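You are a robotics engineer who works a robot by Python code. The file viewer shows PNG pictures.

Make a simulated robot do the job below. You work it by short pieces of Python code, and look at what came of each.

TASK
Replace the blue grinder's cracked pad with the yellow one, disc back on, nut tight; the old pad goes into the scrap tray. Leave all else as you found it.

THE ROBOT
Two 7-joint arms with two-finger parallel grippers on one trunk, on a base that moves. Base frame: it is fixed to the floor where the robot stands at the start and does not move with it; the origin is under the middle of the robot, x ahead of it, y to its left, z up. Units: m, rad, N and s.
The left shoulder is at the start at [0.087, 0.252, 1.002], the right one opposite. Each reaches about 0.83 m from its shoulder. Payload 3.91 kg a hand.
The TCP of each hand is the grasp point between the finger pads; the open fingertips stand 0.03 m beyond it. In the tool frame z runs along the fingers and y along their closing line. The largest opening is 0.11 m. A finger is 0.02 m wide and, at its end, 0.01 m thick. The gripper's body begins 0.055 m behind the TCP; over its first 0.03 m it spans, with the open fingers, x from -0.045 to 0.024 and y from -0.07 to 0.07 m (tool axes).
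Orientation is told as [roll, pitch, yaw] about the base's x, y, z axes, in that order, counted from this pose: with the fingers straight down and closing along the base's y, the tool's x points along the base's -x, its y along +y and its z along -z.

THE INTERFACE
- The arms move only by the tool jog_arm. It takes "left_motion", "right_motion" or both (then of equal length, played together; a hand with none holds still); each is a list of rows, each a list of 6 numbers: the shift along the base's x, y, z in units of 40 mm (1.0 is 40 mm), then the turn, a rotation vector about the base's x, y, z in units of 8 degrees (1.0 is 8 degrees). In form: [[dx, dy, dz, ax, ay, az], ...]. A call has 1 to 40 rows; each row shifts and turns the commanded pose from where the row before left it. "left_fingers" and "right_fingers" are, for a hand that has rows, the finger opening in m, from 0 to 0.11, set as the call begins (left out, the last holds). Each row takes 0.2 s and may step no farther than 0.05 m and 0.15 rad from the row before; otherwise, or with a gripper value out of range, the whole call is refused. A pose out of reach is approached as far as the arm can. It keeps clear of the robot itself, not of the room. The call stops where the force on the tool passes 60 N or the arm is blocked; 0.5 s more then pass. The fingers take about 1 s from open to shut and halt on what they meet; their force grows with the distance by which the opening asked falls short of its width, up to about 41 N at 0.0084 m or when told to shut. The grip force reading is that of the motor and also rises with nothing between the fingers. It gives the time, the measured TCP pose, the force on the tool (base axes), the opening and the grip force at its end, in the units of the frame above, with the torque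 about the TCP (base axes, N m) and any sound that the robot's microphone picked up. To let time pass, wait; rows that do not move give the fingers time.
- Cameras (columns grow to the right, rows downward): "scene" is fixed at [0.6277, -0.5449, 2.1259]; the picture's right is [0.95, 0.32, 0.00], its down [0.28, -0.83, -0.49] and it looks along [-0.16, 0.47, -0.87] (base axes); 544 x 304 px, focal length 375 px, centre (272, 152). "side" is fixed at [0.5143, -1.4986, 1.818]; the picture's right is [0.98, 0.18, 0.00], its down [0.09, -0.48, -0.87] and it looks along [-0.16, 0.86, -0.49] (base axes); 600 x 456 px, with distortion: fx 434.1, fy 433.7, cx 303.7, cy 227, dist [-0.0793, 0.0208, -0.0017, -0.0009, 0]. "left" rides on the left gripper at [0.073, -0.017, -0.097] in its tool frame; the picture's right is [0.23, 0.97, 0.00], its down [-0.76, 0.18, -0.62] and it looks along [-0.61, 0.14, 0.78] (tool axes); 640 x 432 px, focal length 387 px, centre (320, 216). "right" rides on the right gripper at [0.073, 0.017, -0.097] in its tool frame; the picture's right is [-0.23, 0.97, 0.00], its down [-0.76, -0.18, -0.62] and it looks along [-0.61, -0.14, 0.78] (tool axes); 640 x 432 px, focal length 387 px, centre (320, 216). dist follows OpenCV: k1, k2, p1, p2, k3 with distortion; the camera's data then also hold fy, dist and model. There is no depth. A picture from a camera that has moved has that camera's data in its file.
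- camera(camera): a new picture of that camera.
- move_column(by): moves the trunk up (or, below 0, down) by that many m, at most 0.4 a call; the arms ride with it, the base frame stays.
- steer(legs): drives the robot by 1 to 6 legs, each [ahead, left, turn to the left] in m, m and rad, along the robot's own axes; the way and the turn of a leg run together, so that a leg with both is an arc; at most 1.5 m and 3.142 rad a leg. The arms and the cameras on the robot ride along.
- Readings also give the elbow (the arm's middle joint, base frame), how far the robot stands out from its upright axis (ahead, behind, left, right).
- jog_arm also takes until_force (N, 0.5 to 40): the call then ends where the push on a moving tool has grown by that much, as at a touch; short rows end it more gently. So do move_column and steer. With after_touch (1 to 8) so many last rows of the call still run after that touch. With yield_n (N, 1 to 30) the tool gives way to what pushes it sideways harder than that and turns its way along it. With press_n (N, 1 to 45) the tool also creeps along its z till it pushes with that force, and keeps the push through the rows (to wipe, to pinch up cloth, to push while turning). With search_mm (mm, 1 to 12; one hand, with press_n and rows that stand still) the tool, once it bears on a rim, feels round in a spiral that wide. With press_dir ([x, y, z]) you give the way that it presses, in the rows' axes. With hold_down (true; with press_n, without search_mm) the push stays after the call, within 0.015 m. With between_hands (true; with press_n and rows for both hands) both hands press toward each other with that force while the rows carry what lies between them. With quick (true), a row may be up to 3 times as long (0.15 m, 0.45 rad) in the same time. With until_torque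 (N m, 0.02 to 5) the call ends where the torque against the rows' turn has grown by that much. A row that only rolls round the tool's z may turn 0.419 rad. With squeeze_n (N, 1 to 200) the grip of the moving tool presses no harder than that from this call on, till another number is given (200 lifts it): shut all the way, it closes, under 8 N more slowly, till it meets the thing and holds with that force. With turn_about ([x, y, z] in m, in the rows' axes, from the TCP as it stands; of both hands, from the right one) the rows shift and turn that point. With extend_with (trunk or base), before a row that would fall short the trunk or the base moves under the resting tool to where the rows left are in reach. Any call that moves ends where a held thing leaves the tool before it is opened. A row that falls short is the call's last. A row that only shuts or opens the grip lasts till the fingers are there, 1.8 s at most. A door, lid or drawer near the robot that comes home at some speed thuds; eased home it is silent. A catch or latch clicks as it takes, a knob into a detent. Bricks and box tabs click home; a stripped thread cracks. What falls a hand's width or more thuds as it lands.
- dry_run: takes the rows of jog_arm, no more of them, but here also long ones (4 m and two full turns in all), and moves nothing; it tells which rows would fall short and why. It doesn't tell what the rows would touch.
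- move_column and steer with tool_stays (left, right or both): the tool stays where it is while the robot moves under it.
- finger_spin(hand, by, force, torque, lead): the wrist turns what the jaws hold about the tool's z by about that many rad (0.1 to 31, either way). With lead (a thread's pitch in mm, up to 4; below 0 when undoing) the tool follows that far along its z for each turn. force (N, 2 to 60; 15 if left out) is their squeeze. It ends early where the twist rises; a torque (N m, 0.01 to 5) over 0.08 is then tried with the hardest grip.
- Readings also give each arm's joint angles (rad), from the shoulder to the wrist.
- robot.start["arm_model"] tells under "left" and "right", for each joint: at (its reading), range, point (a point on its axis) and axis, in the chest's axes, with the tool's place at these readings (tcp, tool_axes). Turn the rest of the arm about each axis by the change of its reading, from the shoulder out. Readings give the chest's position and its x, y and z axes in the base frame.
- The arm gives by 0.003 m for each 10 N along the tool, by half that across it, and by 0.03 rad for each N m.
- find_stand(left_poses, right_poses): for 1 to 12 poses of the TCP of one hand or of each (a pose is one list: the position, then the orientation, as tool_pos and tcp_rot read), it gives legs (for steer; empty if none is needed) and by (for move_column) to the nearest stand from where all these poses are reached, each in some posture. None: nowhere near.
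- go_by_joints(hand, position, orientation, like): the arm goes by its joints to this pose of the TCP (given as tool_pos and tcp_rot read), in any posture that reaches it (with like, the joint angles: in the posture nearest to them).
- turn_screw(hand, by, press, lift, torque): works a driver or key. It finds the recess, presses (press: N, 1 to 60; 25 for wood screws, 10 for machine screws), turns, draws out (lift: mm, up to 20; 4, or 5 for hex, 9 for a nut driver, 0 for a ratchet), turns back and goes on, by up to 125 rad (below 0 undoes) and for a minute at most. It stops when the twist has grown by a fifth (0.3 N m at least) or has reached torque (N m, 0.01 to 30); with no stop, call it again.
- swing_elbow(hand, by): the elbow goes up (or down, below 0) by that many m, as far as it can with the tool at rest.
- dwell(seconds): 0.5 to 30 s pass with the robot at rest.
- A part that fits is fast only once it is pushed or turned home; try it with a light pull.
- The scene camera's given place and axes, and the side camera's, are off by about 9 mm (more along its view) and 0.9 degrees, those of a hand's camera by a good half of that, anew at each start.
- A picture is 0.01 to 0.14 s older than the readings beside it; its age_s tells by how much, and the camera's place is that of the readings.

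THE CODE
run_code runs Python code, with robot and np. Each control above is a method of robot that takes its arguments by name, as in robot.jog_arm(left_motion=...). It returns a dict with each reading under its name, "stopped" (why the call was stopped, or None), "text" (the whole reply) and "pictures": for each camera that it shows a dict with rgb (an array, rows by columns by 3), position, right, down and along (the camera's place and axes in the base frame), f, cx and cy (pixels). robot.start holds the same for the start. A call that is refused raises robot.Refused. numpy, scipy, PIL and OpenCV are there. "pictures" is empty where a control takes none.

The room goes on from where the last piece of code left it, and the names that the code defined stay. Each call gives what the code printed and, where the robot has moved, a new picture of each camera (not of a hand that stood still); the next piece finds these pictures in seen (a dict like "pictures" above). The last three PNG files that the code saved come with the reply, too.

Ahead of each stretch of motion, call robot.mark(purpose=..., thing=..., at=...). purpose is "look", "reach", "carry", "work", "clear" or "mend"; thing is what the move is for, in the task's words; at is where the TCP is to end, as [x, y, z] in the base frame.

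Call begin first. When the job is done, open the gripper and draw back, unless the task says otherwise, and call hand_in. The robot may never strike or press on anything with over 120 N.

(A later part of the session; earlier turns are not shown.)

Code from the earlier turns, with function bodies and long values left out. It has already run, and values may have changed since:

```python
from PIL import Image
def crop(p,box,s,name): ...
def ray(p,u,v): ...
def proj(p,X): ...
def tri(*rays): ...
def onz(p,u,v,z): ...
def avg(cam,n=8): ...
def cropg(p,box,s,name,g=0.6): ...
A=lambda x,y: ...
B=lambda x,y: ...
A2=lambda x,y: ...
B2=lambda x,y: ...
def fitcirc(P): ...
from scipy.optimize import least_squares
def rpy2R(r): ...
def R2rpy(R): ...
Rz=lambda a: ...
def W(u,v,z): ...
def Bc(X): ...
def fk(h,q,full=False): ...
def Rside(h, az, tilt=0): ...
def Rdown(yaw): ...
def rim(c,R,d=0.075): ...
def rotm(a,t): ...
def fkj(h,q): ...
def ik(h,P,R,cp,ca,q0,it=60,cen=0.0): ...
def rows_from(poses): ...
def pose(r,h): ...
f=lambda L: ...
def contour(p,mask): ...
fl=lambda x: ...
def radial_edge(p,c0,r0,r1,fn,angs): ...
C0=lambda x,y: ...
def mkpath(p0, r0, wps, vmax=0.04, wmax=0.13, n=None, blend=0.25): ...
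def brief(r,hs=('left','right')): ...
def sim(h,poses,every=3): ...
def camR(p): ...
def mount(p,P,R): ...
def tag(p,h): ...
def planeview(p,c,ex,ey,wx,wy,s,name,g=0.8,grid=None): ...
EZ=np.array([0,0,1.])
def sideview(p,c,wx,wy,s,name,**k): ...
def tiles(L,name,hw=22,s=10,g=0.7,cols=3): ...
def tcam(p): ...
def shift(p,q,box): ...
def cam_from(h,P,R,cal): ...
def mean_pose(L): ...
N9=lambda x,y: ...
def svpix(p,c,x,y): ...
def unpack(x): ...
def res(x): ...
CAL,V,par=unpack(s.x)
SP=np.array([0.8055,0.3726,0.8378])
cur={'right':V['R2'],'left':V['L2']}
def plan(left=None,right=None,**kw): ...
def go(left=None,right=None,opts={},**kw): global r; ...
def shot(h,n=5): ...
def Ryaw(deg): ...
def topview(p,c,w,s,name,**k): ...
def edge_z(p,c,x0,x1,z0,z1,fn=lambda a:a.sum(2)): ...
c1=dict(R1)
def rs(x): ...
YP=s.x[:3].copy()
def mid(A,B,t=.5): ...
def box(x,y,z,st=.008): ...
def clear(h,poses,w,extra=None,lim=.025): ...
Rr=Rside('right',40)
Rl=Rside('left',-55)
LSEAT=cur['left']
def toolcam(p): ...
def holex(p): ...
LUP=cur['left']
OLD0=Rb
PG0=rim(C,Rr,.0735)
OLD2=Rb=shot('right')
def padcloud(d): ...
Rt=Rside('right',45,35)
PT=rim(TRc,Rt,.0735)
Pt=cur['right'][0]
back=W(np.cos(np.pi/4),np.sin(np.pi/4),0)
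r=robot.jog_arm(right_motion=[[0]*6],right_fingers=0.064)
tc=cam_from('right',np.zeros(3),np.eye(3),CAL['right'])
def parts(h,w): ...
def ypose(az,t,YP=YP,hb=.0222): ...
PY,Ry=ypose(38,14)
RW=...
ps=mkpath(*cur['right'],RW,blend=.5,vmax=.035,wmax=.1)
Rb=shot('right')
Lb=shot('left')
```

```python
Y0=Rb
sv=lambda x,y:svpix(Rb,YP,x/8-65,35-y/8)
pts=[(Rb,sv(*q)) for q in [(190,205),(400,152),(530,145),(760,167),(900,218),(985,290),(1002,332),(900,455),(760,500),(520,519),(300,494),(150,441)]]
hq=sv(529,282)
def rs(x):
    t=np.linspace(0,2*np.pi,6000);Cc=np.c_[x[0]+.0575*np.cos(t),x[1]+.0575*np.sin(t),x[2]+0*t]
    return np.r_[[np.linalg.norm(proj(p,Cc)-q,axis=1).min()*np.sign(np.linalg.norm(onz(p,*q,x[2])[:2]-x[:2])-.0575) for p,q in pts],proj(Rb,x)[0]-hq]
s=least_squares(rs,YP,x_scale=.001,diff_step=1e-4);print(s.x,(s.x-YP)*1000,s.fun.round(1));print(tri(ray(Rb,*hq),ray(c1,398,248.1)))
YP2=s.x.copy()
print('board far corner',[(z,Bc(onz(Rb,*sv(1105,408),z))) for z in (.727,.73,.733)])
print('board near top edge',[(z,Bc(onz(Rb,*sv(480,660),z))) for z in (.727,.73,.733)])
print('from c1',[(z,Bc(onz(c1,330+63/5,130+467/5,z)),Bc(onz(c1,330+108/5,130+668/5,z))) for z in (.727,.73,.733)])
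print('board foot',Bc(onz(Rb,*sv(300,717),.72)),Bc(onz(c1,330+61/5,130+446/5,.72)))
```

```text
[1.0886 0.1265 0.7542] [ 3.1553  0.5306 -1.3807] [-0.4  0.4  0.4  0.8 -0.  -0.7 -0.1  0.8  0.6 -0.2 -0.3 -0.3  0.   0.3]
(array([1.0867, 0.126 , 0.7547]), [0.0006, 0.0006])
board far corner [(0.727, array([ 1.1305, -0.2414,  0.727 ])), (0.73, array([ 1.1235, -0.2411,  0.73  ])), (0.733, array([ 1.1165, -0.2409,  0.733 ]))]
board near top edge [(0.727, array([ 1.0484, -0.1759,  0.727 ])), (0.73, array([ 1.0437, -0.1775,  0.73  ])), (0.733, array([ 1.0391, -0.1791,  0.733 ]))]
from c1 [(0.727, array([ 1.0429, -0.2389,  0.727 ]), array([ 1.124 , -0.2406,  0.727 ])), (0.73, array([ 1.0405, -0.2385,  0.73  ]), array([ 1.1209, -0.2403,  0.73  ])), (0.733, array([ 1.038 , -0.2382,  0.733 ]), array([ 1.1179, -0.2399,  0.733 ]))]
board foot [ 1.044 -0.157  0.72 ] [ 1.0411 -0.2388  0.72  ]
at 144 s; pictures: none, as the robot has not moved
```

```python
YP2=np.array([1.088,0.1263,0.7545]);cur['right']=Rb['tcp']
PY,Ry=ypose(38,14,YP2)
robot.mark(purpose='reach',thing='yellow pad',at=fl(PY))
go(right=[(PY-Ry[:,2]*.022,Ry),(PY,Ry)],vmax=.005,blend=.3,opts=dict(right_fingers=0.047,until_force=4))
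Rb=shot('right');print(Rb['tcp'][0]-cur['right'][0])
sideview(Rb,YP2,(-65,75),(-65,35),8,'b.png',grid=10,g=.65);
```

```text
t 147.0 stopped: None
right [1.0483, 0.072, 0.7742] [1.328, 0.002, -0.634] F [0.3, -0.4, 0.3] M [0.01, -0.01, -0.06] w 0.0475 0.1 q [1.274, 0.864, -0.609, 1.264, 2.136, -0.59, 0.368] el [ 0.576 -0.336  0.838]
>> right joints allow a turn about the tool's z of: [2.967, -3.491]
right read-aim mm [-0.5 -1.2  0.2] rot [0.002 0.001 0.001]
[-0.     -0.0004 -0.    ]
at 147 s; pictures: scene, right, side, b.png
```

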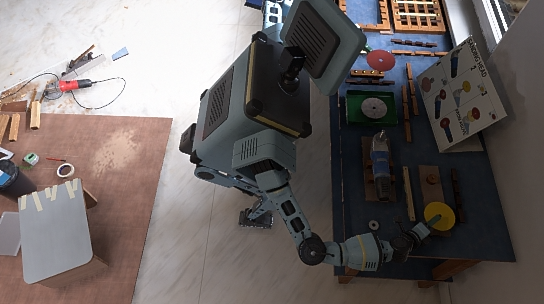

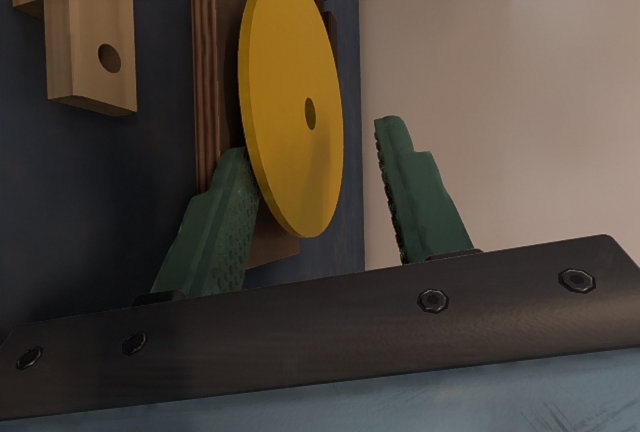

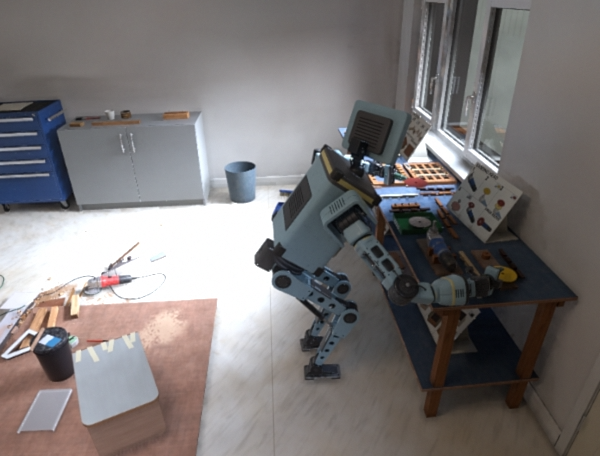

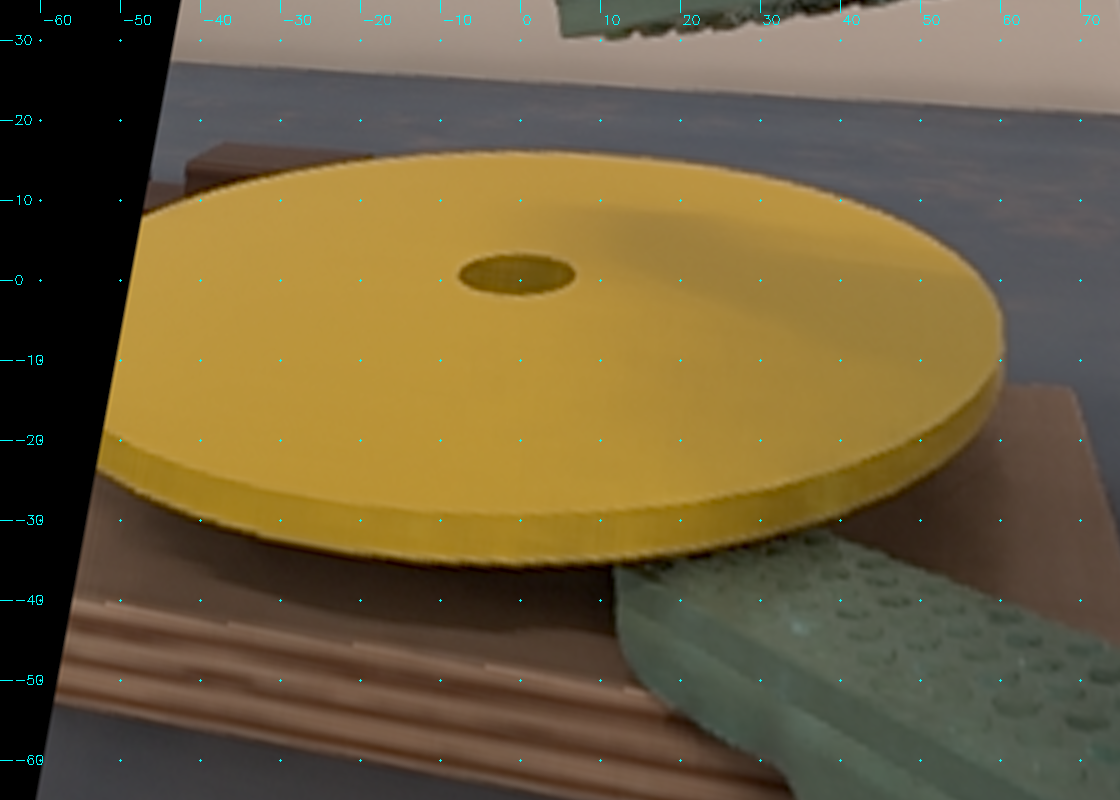

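```python
go(right=[(PY+[0,0,.002],Ry)],n=6,opts=dict(right_fingers=0.0,squeeze_n=20))
Rb=shot('right')
RSEAT=(PG0,Rr)
def toolcam(p):
    q=dict(p);q.update(cam_from(p['h'],*(LSEAT if p['h']=='left' else RSEAT),CAL[p['h']]));return q
def stack(L,name,wx=(-50,40),wy=(-35,15),s=10,g=.65):
    ims=[]
    for p in L: sideview(p,SP,wx,wy,s,name,grid=10,g=g);ims.append(np.array(Image.open(name)))
    Image.fromarray(np.vstack(ims)).save(name)
stack([toolcam(OLD2),toolcam(Rb)],'b.png')
```

```text
t 150.2 stopped: None
right [1.0486, 0.0722, 0.7766] [1.329, -0.002, -0.635] F [0.5, -0.4, -1.1] M [-0.05, 0.0, -0.02] w 0.006 21.1 q [1.278, 0.867, -0.609, 1.269, 2.131, -0.586, 0.375] el [ 0.577 -0.338  0.841]
>> right joints allow a turn about the tool's z of: [2.967, -3.491]
right read-aim mm [-0.2 -1.   0.6] rot [ 0.001 -0.003  0.   ]
at 150 s; pictures: scene, right, side, b.png
```

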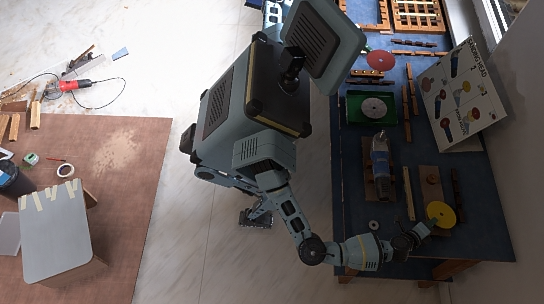

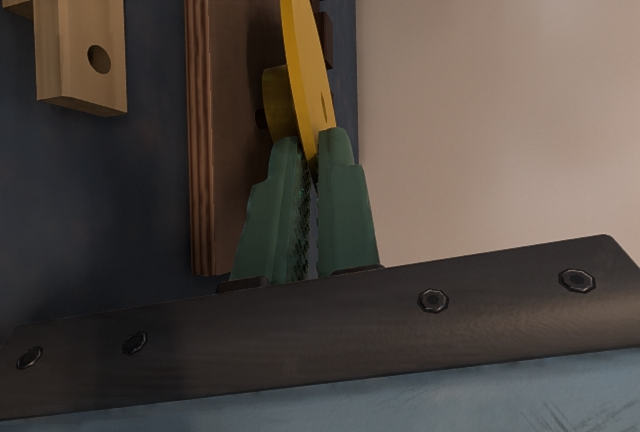

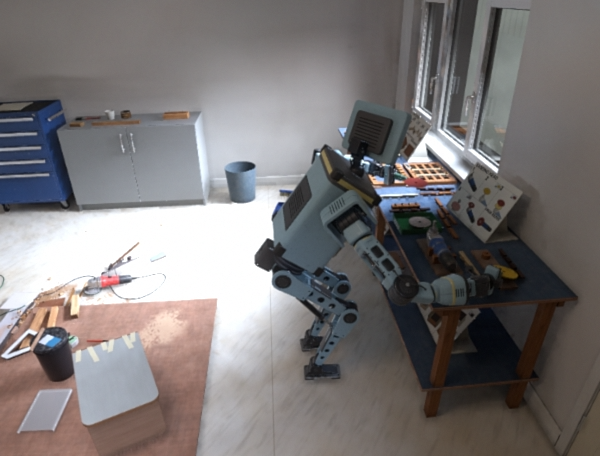

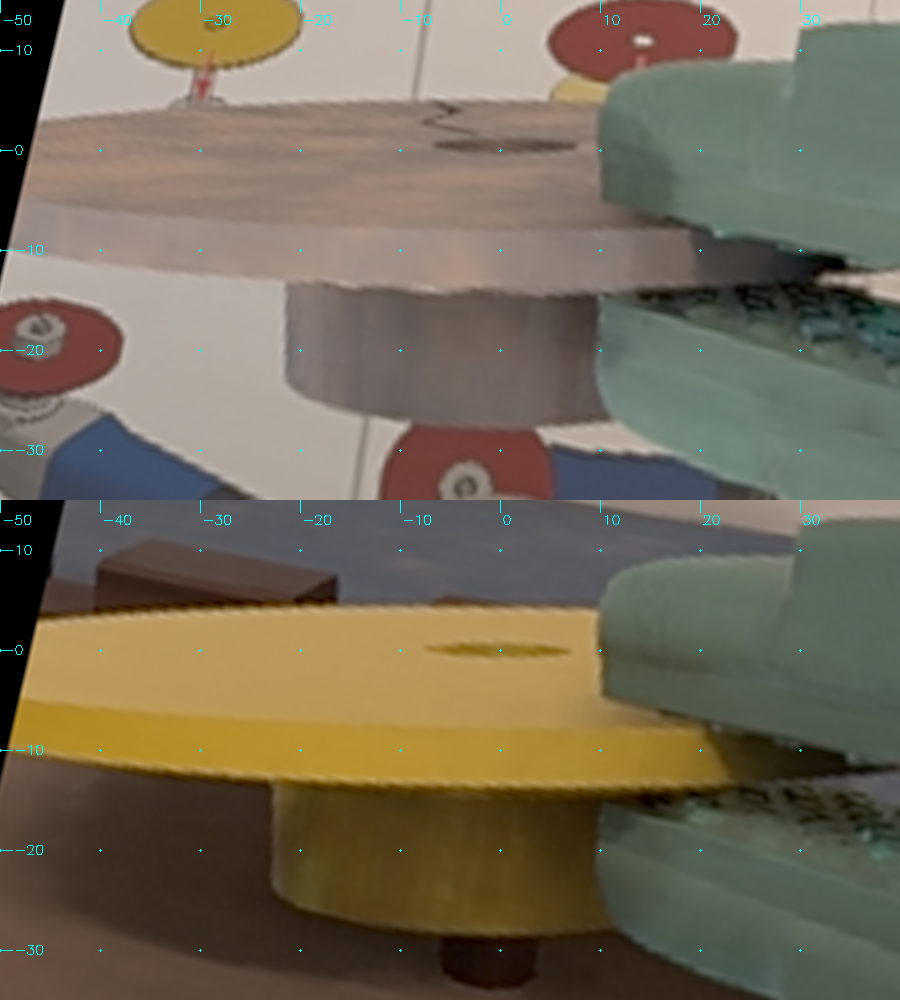

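```python
hd=W(np.cos(np.radians(38)),np.sin(np.radians(38)),0)
robot.mark(purpose='carry',thing='yellow pad',at=fl(PG0+[0,0,.053]))
go(right=[(PY+[0,0,.022]+hd*.001,Rside('right',38,13))],vmax=.004,opts=dict(right_fingers=0.0,squeeze_n=200,until_force=5))
Rw=Rside('left',-70);LWAIT=(np.r_[SP[:2],0.855]-Rw[:,2]*.2285+Rw[:,0]*.04,Rw)
LW=[(LWAIT[0]+W(0.02,0.08,0.01),Rside('left',-64)),LWAIT]
RW=[(W(0.98,-0.17,0.885),Rside('right',39,5)),(W(0.87,0.0,0.90),Rr),(PG0+[0,0,.065],Rr),(PG0+[0,0,.053],Rr)]
ps=mkpath(*cur['right'],RW,blend=.5,vmax=.025)
clear('right',ps,.006,padcloud(.0735));clear('left',mkpath(*cur['left'],LW),.001)
print(robot.dry_run(**plan(left=LW,right=RW,blend=.5,vmax=.025))['text'])
print(robot.dry_run(left_motion=rows_from(mkpath(*cur['left'],LW)+[(LUP[0]+[0,0,.01],Rl),LSEAT]))['text'])
print(proj(cam_from('left',*LWAIT,CAL['left']),[SP+[0,0,.019],SP+[0,0,.05],SP-[0,0,.025]]),Bc(LWAIT[0]+Rw[:,2]*.0885))
```

```text
t 152.1 stopped: None
right [1.0503, 0.0732, 0.7967] [1.341, -0.003, -0.633] F [1.0, -0.3, -1.9] M [-0.06, 0.03, -0.03] w 0.006 41.3 q [1.297, 0.885, -0.611, 1.299, 2.119, -0.583, 0.417] el [ 0.576 -0.345  0.847]
>> right joints allow a turn about the tool's z of: [2.967, -3.491]
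right read-aim mm [ 0.9 -0.8  0.7] rot [-0.004 -0.001  0.002]
right {('held', 'spindle'): (0.0105, 20)}
left {}
every row is in reach
every row is in reach
[[306.0756  80.1222]
 [269.8866  71.2229]
 [355.7142  92.3288]] [0.7906 0.2601 0.855 ]
at 152 s; pictures: scene, right, side
```

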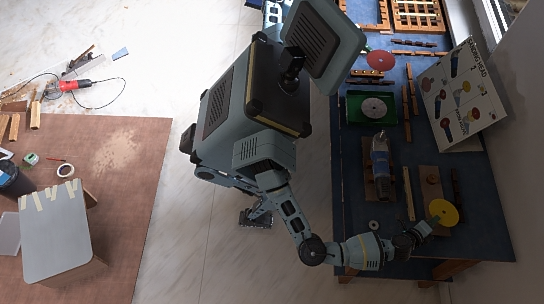

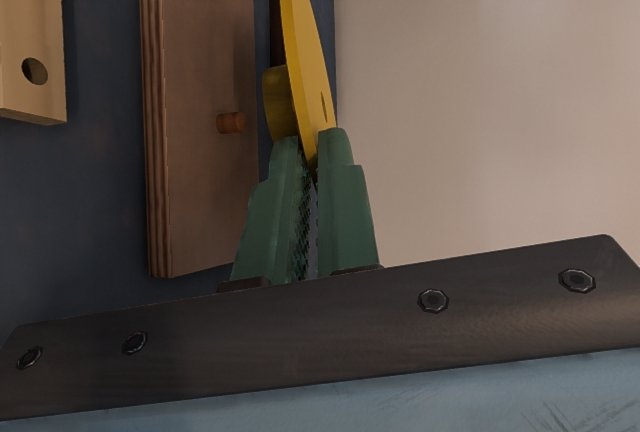

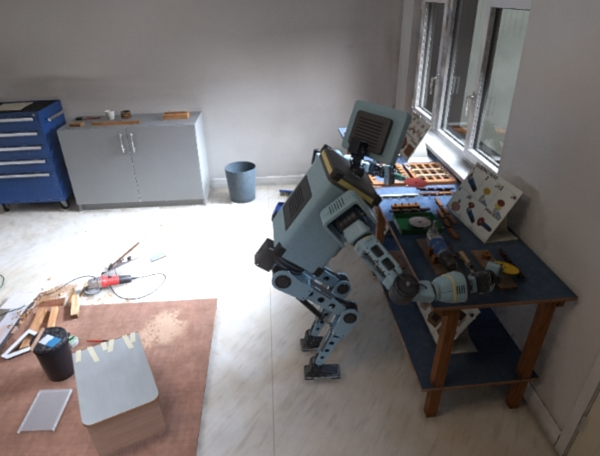

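```python
Rr2=Rside('right',40,1.7);HP=np.array([0.0,.0045,.0735])
PA=SP+[0,0,.050]-Rr2@HP
RW=[(W(0.98,-0.17,0.885),Rside('right',39,6)),(W(0.87,0.0,0.90),Rr2),(PA+[0,0,.014],Rr2),(PA,Rr2)]
go(left=LW,right=RW,blend=.5,vmax=.022)
Rb=shot('right');Lb=shot('left');print(Rb['tcp'][0]-cur['right'][0],Lb['tcp'][0]-cur['left'][0])
sideview(Lb,SP,(-70,70),(-35,65),9,'a.png',grid=10)
sideview(Rb,SP,(-50,50),(-35,65),9,'b.png',grid=10)
sideview(toolcam(Lb),SP,(-70,55),(-20,20),9,'c.png',grid=10);
```

```text
t 157.2 stopped: None
left [0.6401, 0.533, 0.8557] [-1.567, -0.002, 0.623] F [0.5, -0.2, -0.7] M [0.0, 0.01, 0.0] w 0.001 41.1 q [-0.607, 1.84, 0.628, 2.246, 0.805, 0.564, 1.937] el [0.529 0.724 1.02 ]
right [0.7637, 0.3115, 0.8848] [1.536, 0.001, -0.604] F [-0.7, -1.0, -1.2] M [-0.05, 0.04, 0.01] w 0.0057 40.9 q [2.129, 0.831, -1.958, 2.402, 2.639, 0.941, 0.291] el [ 0.658 -0.322  0.98 ]
>> left joints allow a turn about the tool's z of: [5.236, -1.396]
>> right joints allow a turn about the tool's z of: [3.142, -3.84]
left read-aim mm [ 0.1 -2.1  0.7] rot [0.004 0.001 0.002]
right read-aim mm [-0.2 -0.4 -0.7] rot [-0.004  0.004 -0.004]
[ 0.0001 -0.0003 -0.0009] [-0.0001 -0.0021  0.0003]
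at 157 s; pictures: scene, right, left, side, a.png, b.png, c.png
```

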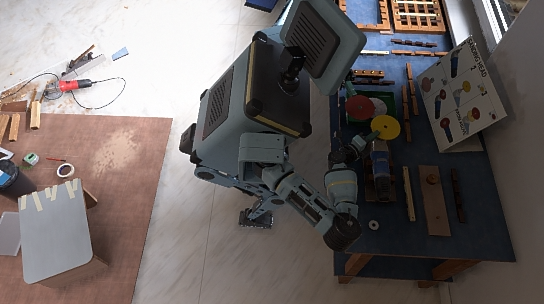

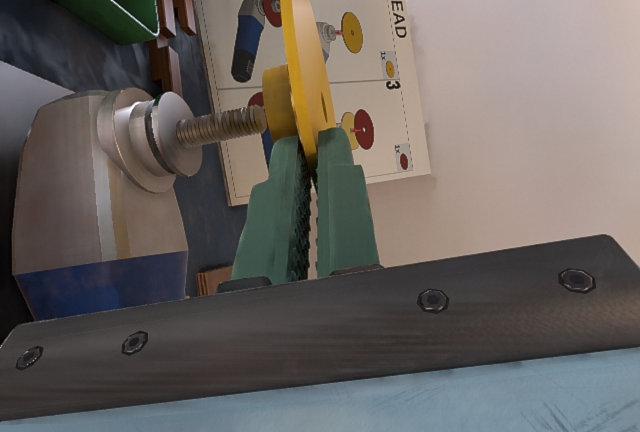

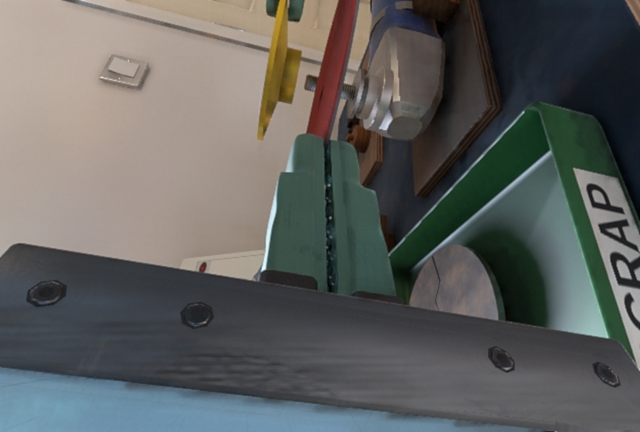

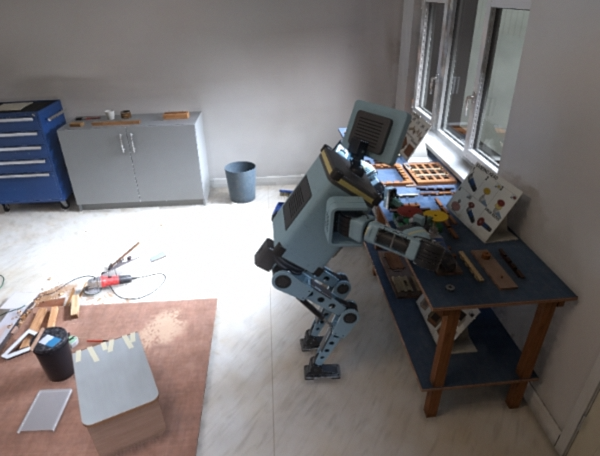

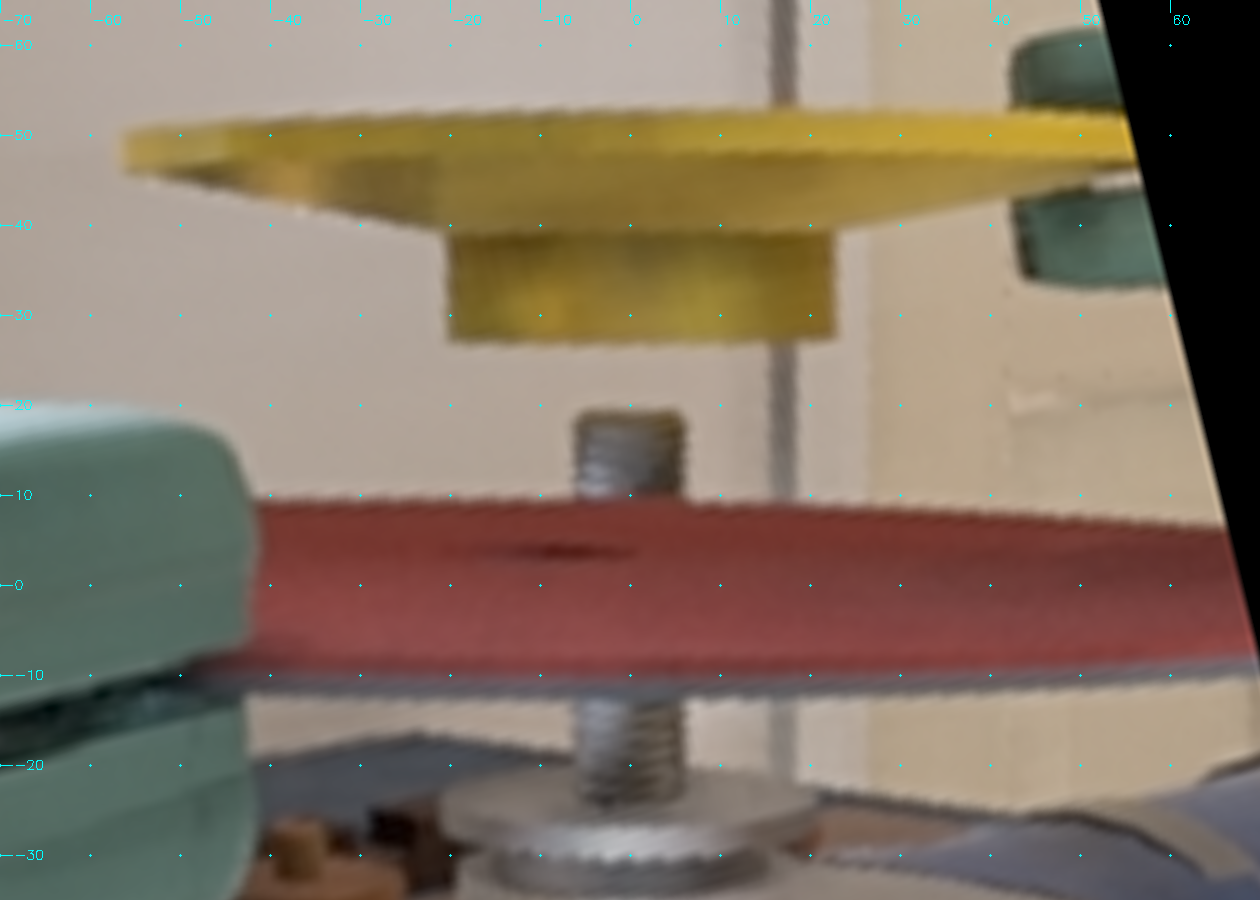

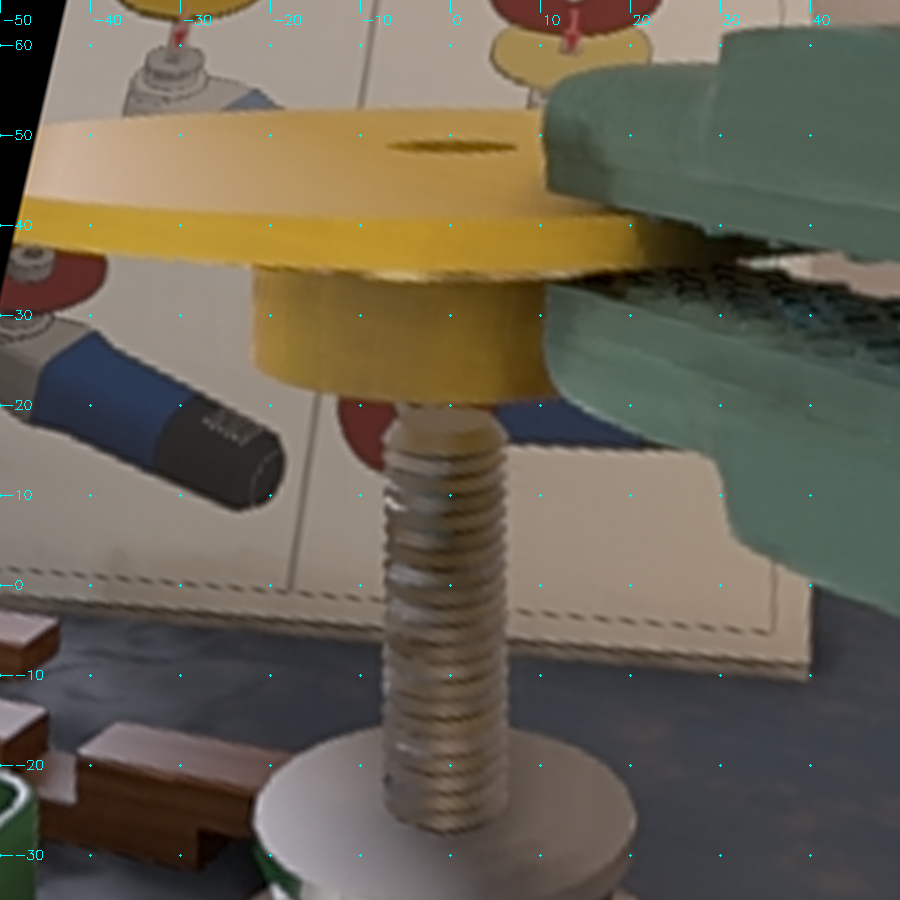

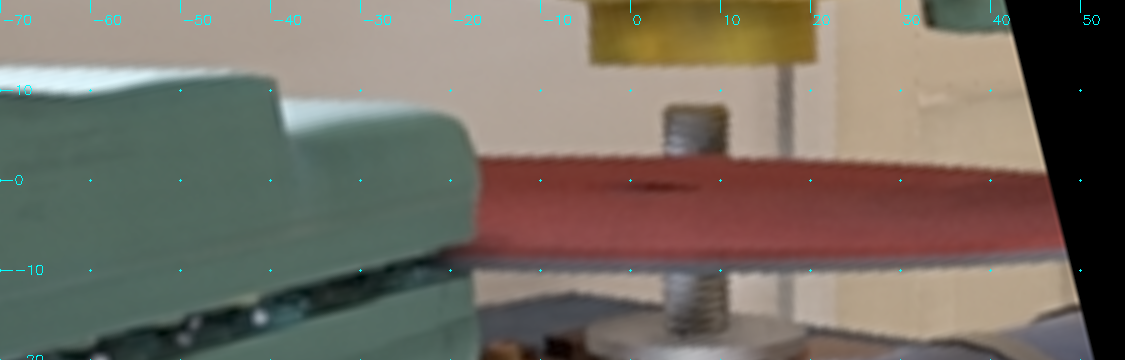

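```python
def rdir(p):
    d=SP-p['position'];d[2]=0;d/=np.linalg.norm(d);return np.cross(d,EZ)
def offs(Lb,a,Rb,b): return np.r_[np.linalg.solve(np.array([rdir(Lb)[:2],rdir(Rb)[:2]]),[a/1000,b/1000]),0]
e=offs(Lb,1.2,Rb,0.7);print(e)
Rr3=Rside('right',40,1.4)
PB=PA+Rr2@HP-Rr3@HP-e
robot.mark(purpose='carry',thing='yellow pad',at=fl(PB-[0,0,.051]))
go(right=[(PB-[0,0,.003],Rr3),(PB-[0,0,.02],Rr3)],vmax=.002,opts=dict(until_force=2.5))
Rb=shot('right');Lb=shot('left')
sideview(Lb,SP,(-70,70),(-35,65),8,'a.png',grid=10)
sideview(Rb,SP,(-50,50),(-35,65),8,'b.png',grid=10);
```

```text
[-0.0005 -0.0011  0.    ]
t 160.0 stopped: None
right [0.7648, 0.3129, 0.8645] [1.547, 0.002, -0.602] F [-0.6, 0.1, -0.2] M [-0.03, 0.06, -0.01] w 0.0057 41.1 q [2.059, 0.82, -1.962, 2.365, 2.55, 0.939, 0.316] el [ 0.661 -0.32   0.963]
>> right joints allow a turn about the tool's z of: [3.316, -3.84]
right read-aim mm [ 0.4 -0.1 -0.6] rot [ 0.002  0.001 -0.002]
at 160 s; pictures: scene, right, side, a.png, b.png
```

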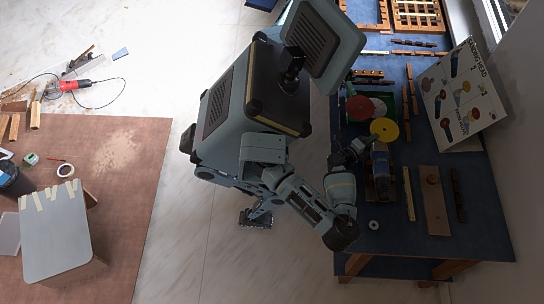

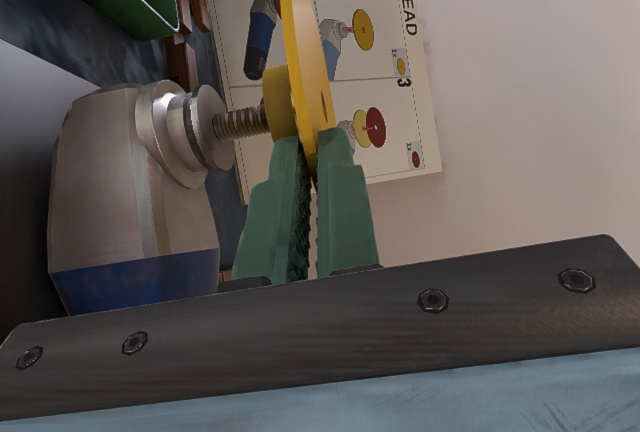

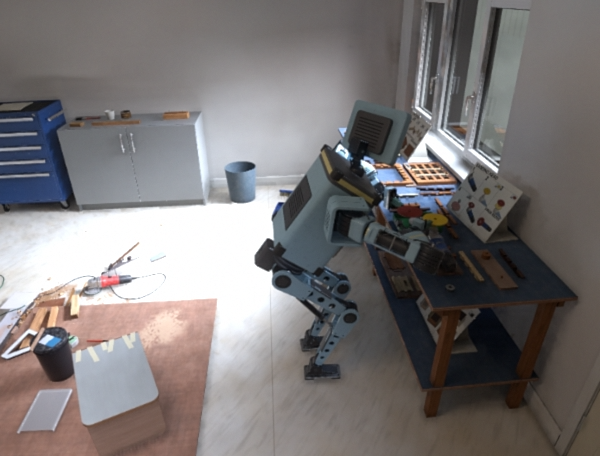

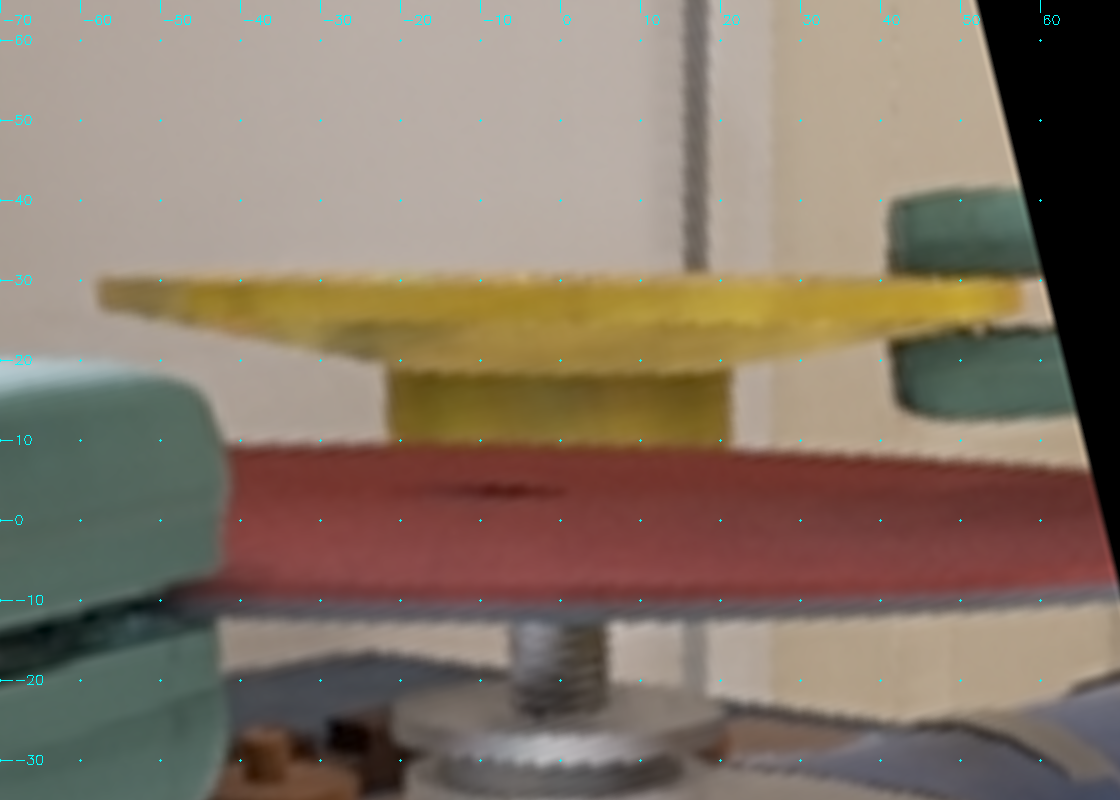

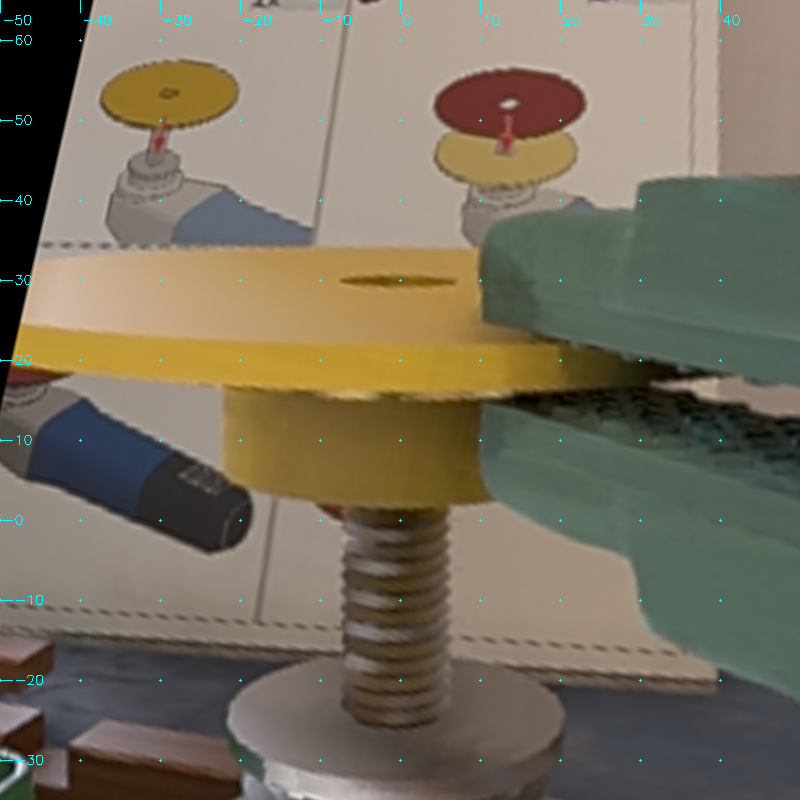

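```python
robot.mark(purpose='carry',thing='yellow pad',at=fl(PB-[0,0,.052]))
go(right=[(PB-[0,0,.0535],Rr3)],vmax=.0035,opts=dict(until_force=2.5))
Rb=shot('right');Lb=shot('left')
sideview(Lb,SP,(-70,70),(-45,35),8,'a.png',grid=10)
stack([OLD0,Rb],'b.png',wy=(-40,25),s=9)
```

```text
t 163.2 stopped: stopped in row 12 (right hand): the force on the tool changed by as much as was asked; the commanded pose now lies on the row's line, as far along as the tool got
right [0.7649, 0.3127, 0.8335] [1.549, 0.0, -0.602] F [-0.1, 0.2, 0.2] M [0.01, -0.04, -0.04] w 0.0057 40.8 q [1.99, 0.801, -1.99, 2.311, 2.442, 0.944, 0.36] el [ 0.663 -0.317  0.944]
>> right joints allow a turn about the tool's z of: [3.491, -3.665]
>> stopped in row 12 (right hand): the force on the tool changed by as much as was asked; the commanded pose now lies on the row's line, as far along as the tool got
right read-aim mm [ 0.5 -0.3  1.9] rot [ 0.002 -0.001 -0.002]
at 163 s; pictures: scene, right, side, a.png, b.png
```

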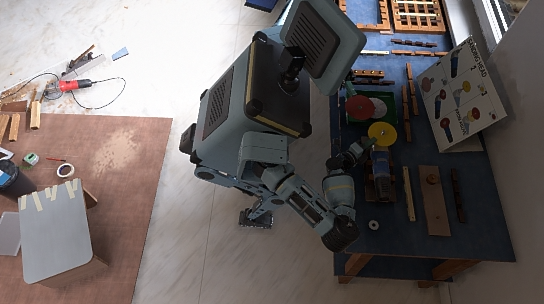

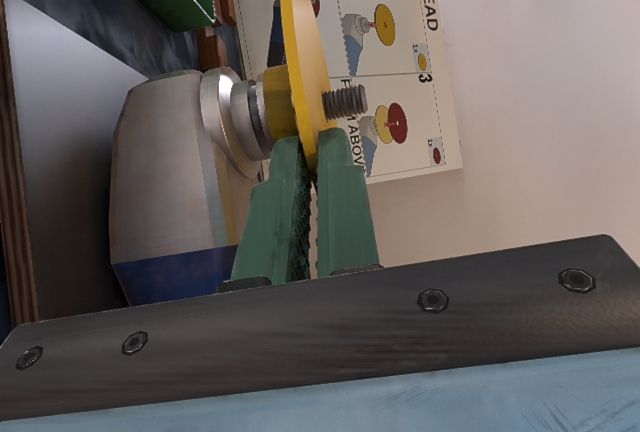

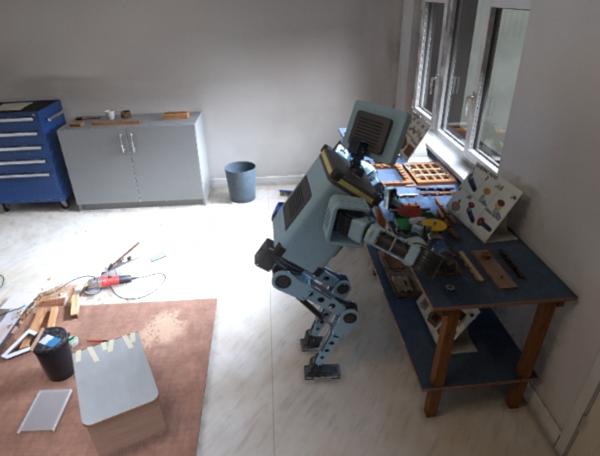

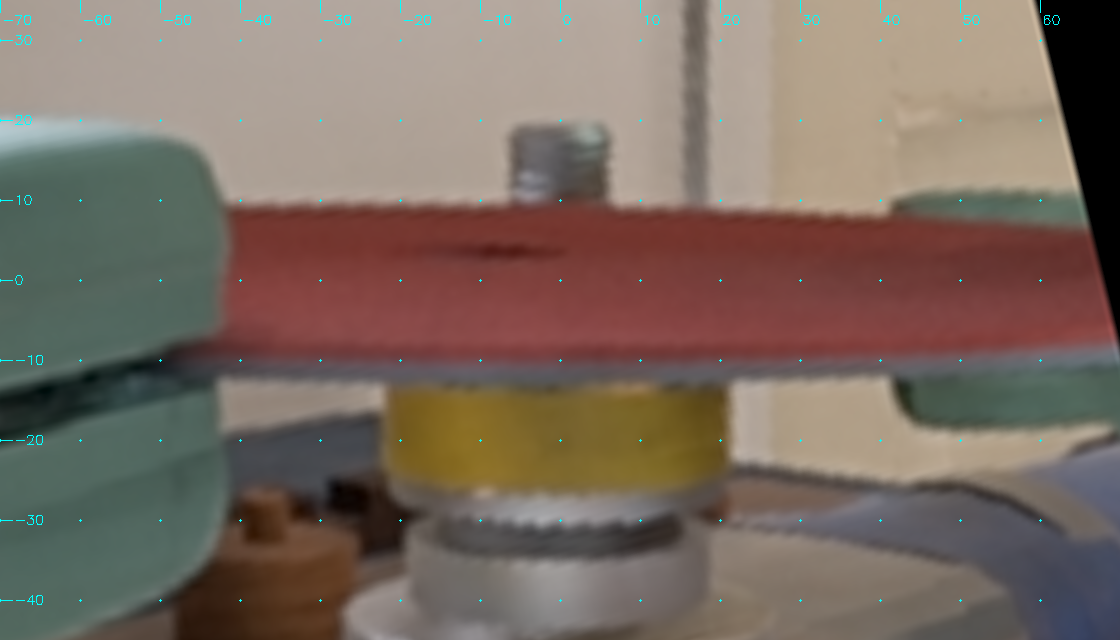

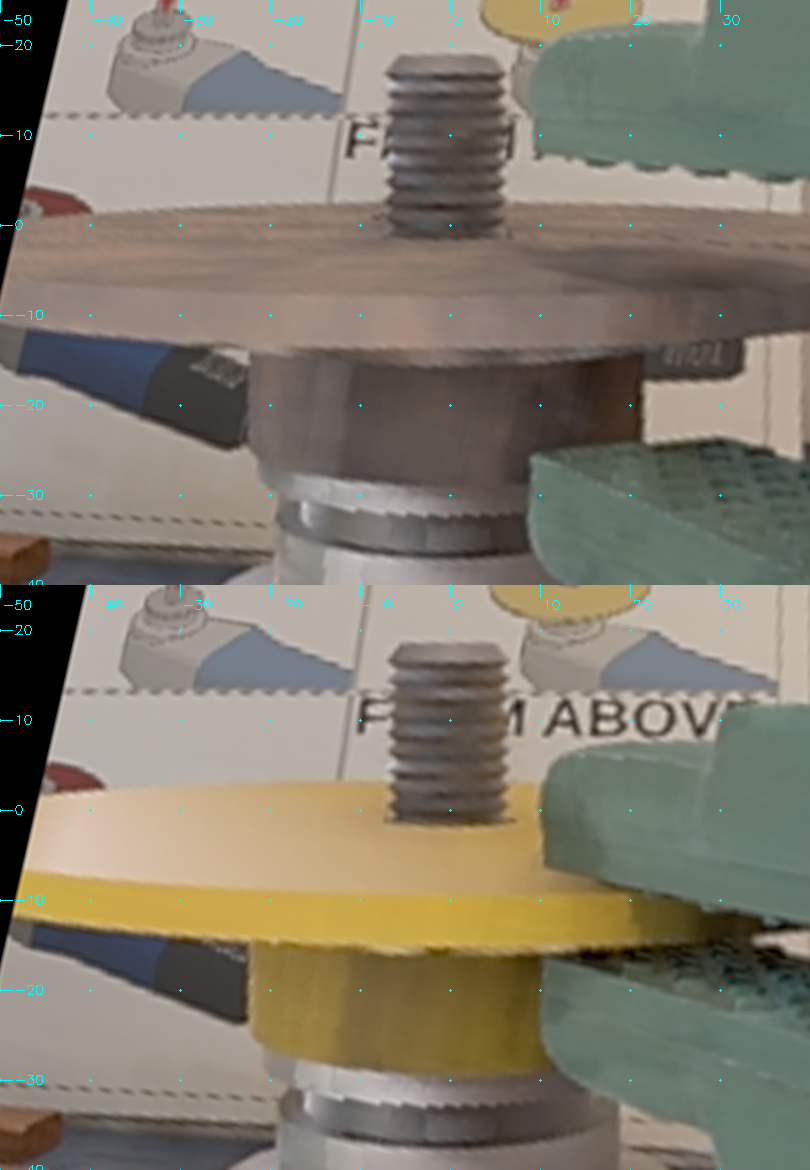

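```python
cur['right']=Rb['tcp'];Pr=cur['right'][0]
RB1=rim(np.r_[SP[:2],0.862],Rr,.118)
robot.mark(purpose='clear',thing='yellow pad',at=fl(RB1))
r=robot.jog_arm(right_motion=[[0]*6],right_fingers=0.022);brief(r,['right'])
go(right=[(Pr-Rr[:,2]*.03,Rr3),(RB1,Rside('right',42,4))],vmax=.012,blend=.3)
cur['left']=Lb['tcp']
Rl2=Rside('left',-55,-1.4);HD=np.array([0,.0005,.0893])
DA=SP+[0,0,.027]-Rl2@HD
robot.mark(purpose='carry',thing='disc',at=fl(DA-[0,0,.027]))
LW=[(.7*cur['left'][0]+.3*DA+[0,0,.018],mid(cur['left'][1],Rl2,.3)),(DA+[0,0,.009],Rl2),(DA,Rl2)]
go(left=LW,vmax=.014,blend=.5)
Rb=shot('right');Lb=shot('left');print(Rb['tcp'][0]-cur['right'][0],Lb['tcp'][0]-cur['left'][0])
sideview(Lb,SP,(-45,50),(-25,45),12,'a.png',grid=5)
sideview(Rb,SP,(-40,70),(-35,45),12,'b.png',grid=5);
```

```text
t 163.8 stopped: None
right [0.7649, 0.3127, 0.8334] [1.549, 0.0, -0.602] F [-0.1, 0.7, 0.3] M [-0.01, -0.01, -0.04] w 0.0217 0.0 q [1.99, 0.801, -1.99, 2.311, 2.442, 0.944, 0.36] el [ 0.663 -0.317  0.944]
>> left_mean force: [0.14, -0.33, -0.35]
>> right_mean force: [-0.5, -0.04, 0.27]
>> right joints allow a turn about the tool's z of: [3.491, -3.665]
t 165.8 stopped: None
right [0.7394, 0.2753, 0.8619] [1.498, -0.002, -0.565] F [-0.5, 0.3, -0.3] M [0.02, 0.0, -0.01] w 0.0217 0.0 q [2.08, 0.965, -2.014, 2.492, 2.543, 0.874, 0.278] el [ 0.63  -0.352  0.97 ]
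>> right joints allow a turn about the tool's z of: [3.316, -3.665]
right read-aim mm [ 0.6  0.1 -0.1] rot [-0.004 -0.     0.   ]
t 169.0 stopped: None
left [0.7374, 0.4307, 0.862] [-1.599, -0.003, 0.882] F [0.3, 0.4, -1.0] M [0.05, 0.0, -0.03] w 0.001 41.3 q [-0.883, 2.306, 0.949, 2.241, 2.101, 0.7, 0.817] el [0.663 0.639 1.004]
>> left joints allow a turn about the tool's z of: [4.014, -2.269]
left read-aim mm [ 0.9  1.4 -1.1] rot [-0.    -0.005 -0.001]
[-0.0003  0.001  -0.0006] [-0.0007  0.0009 -0.0016]
at 169 s; pictures: scene, right, left, side, a.png, b.png
```

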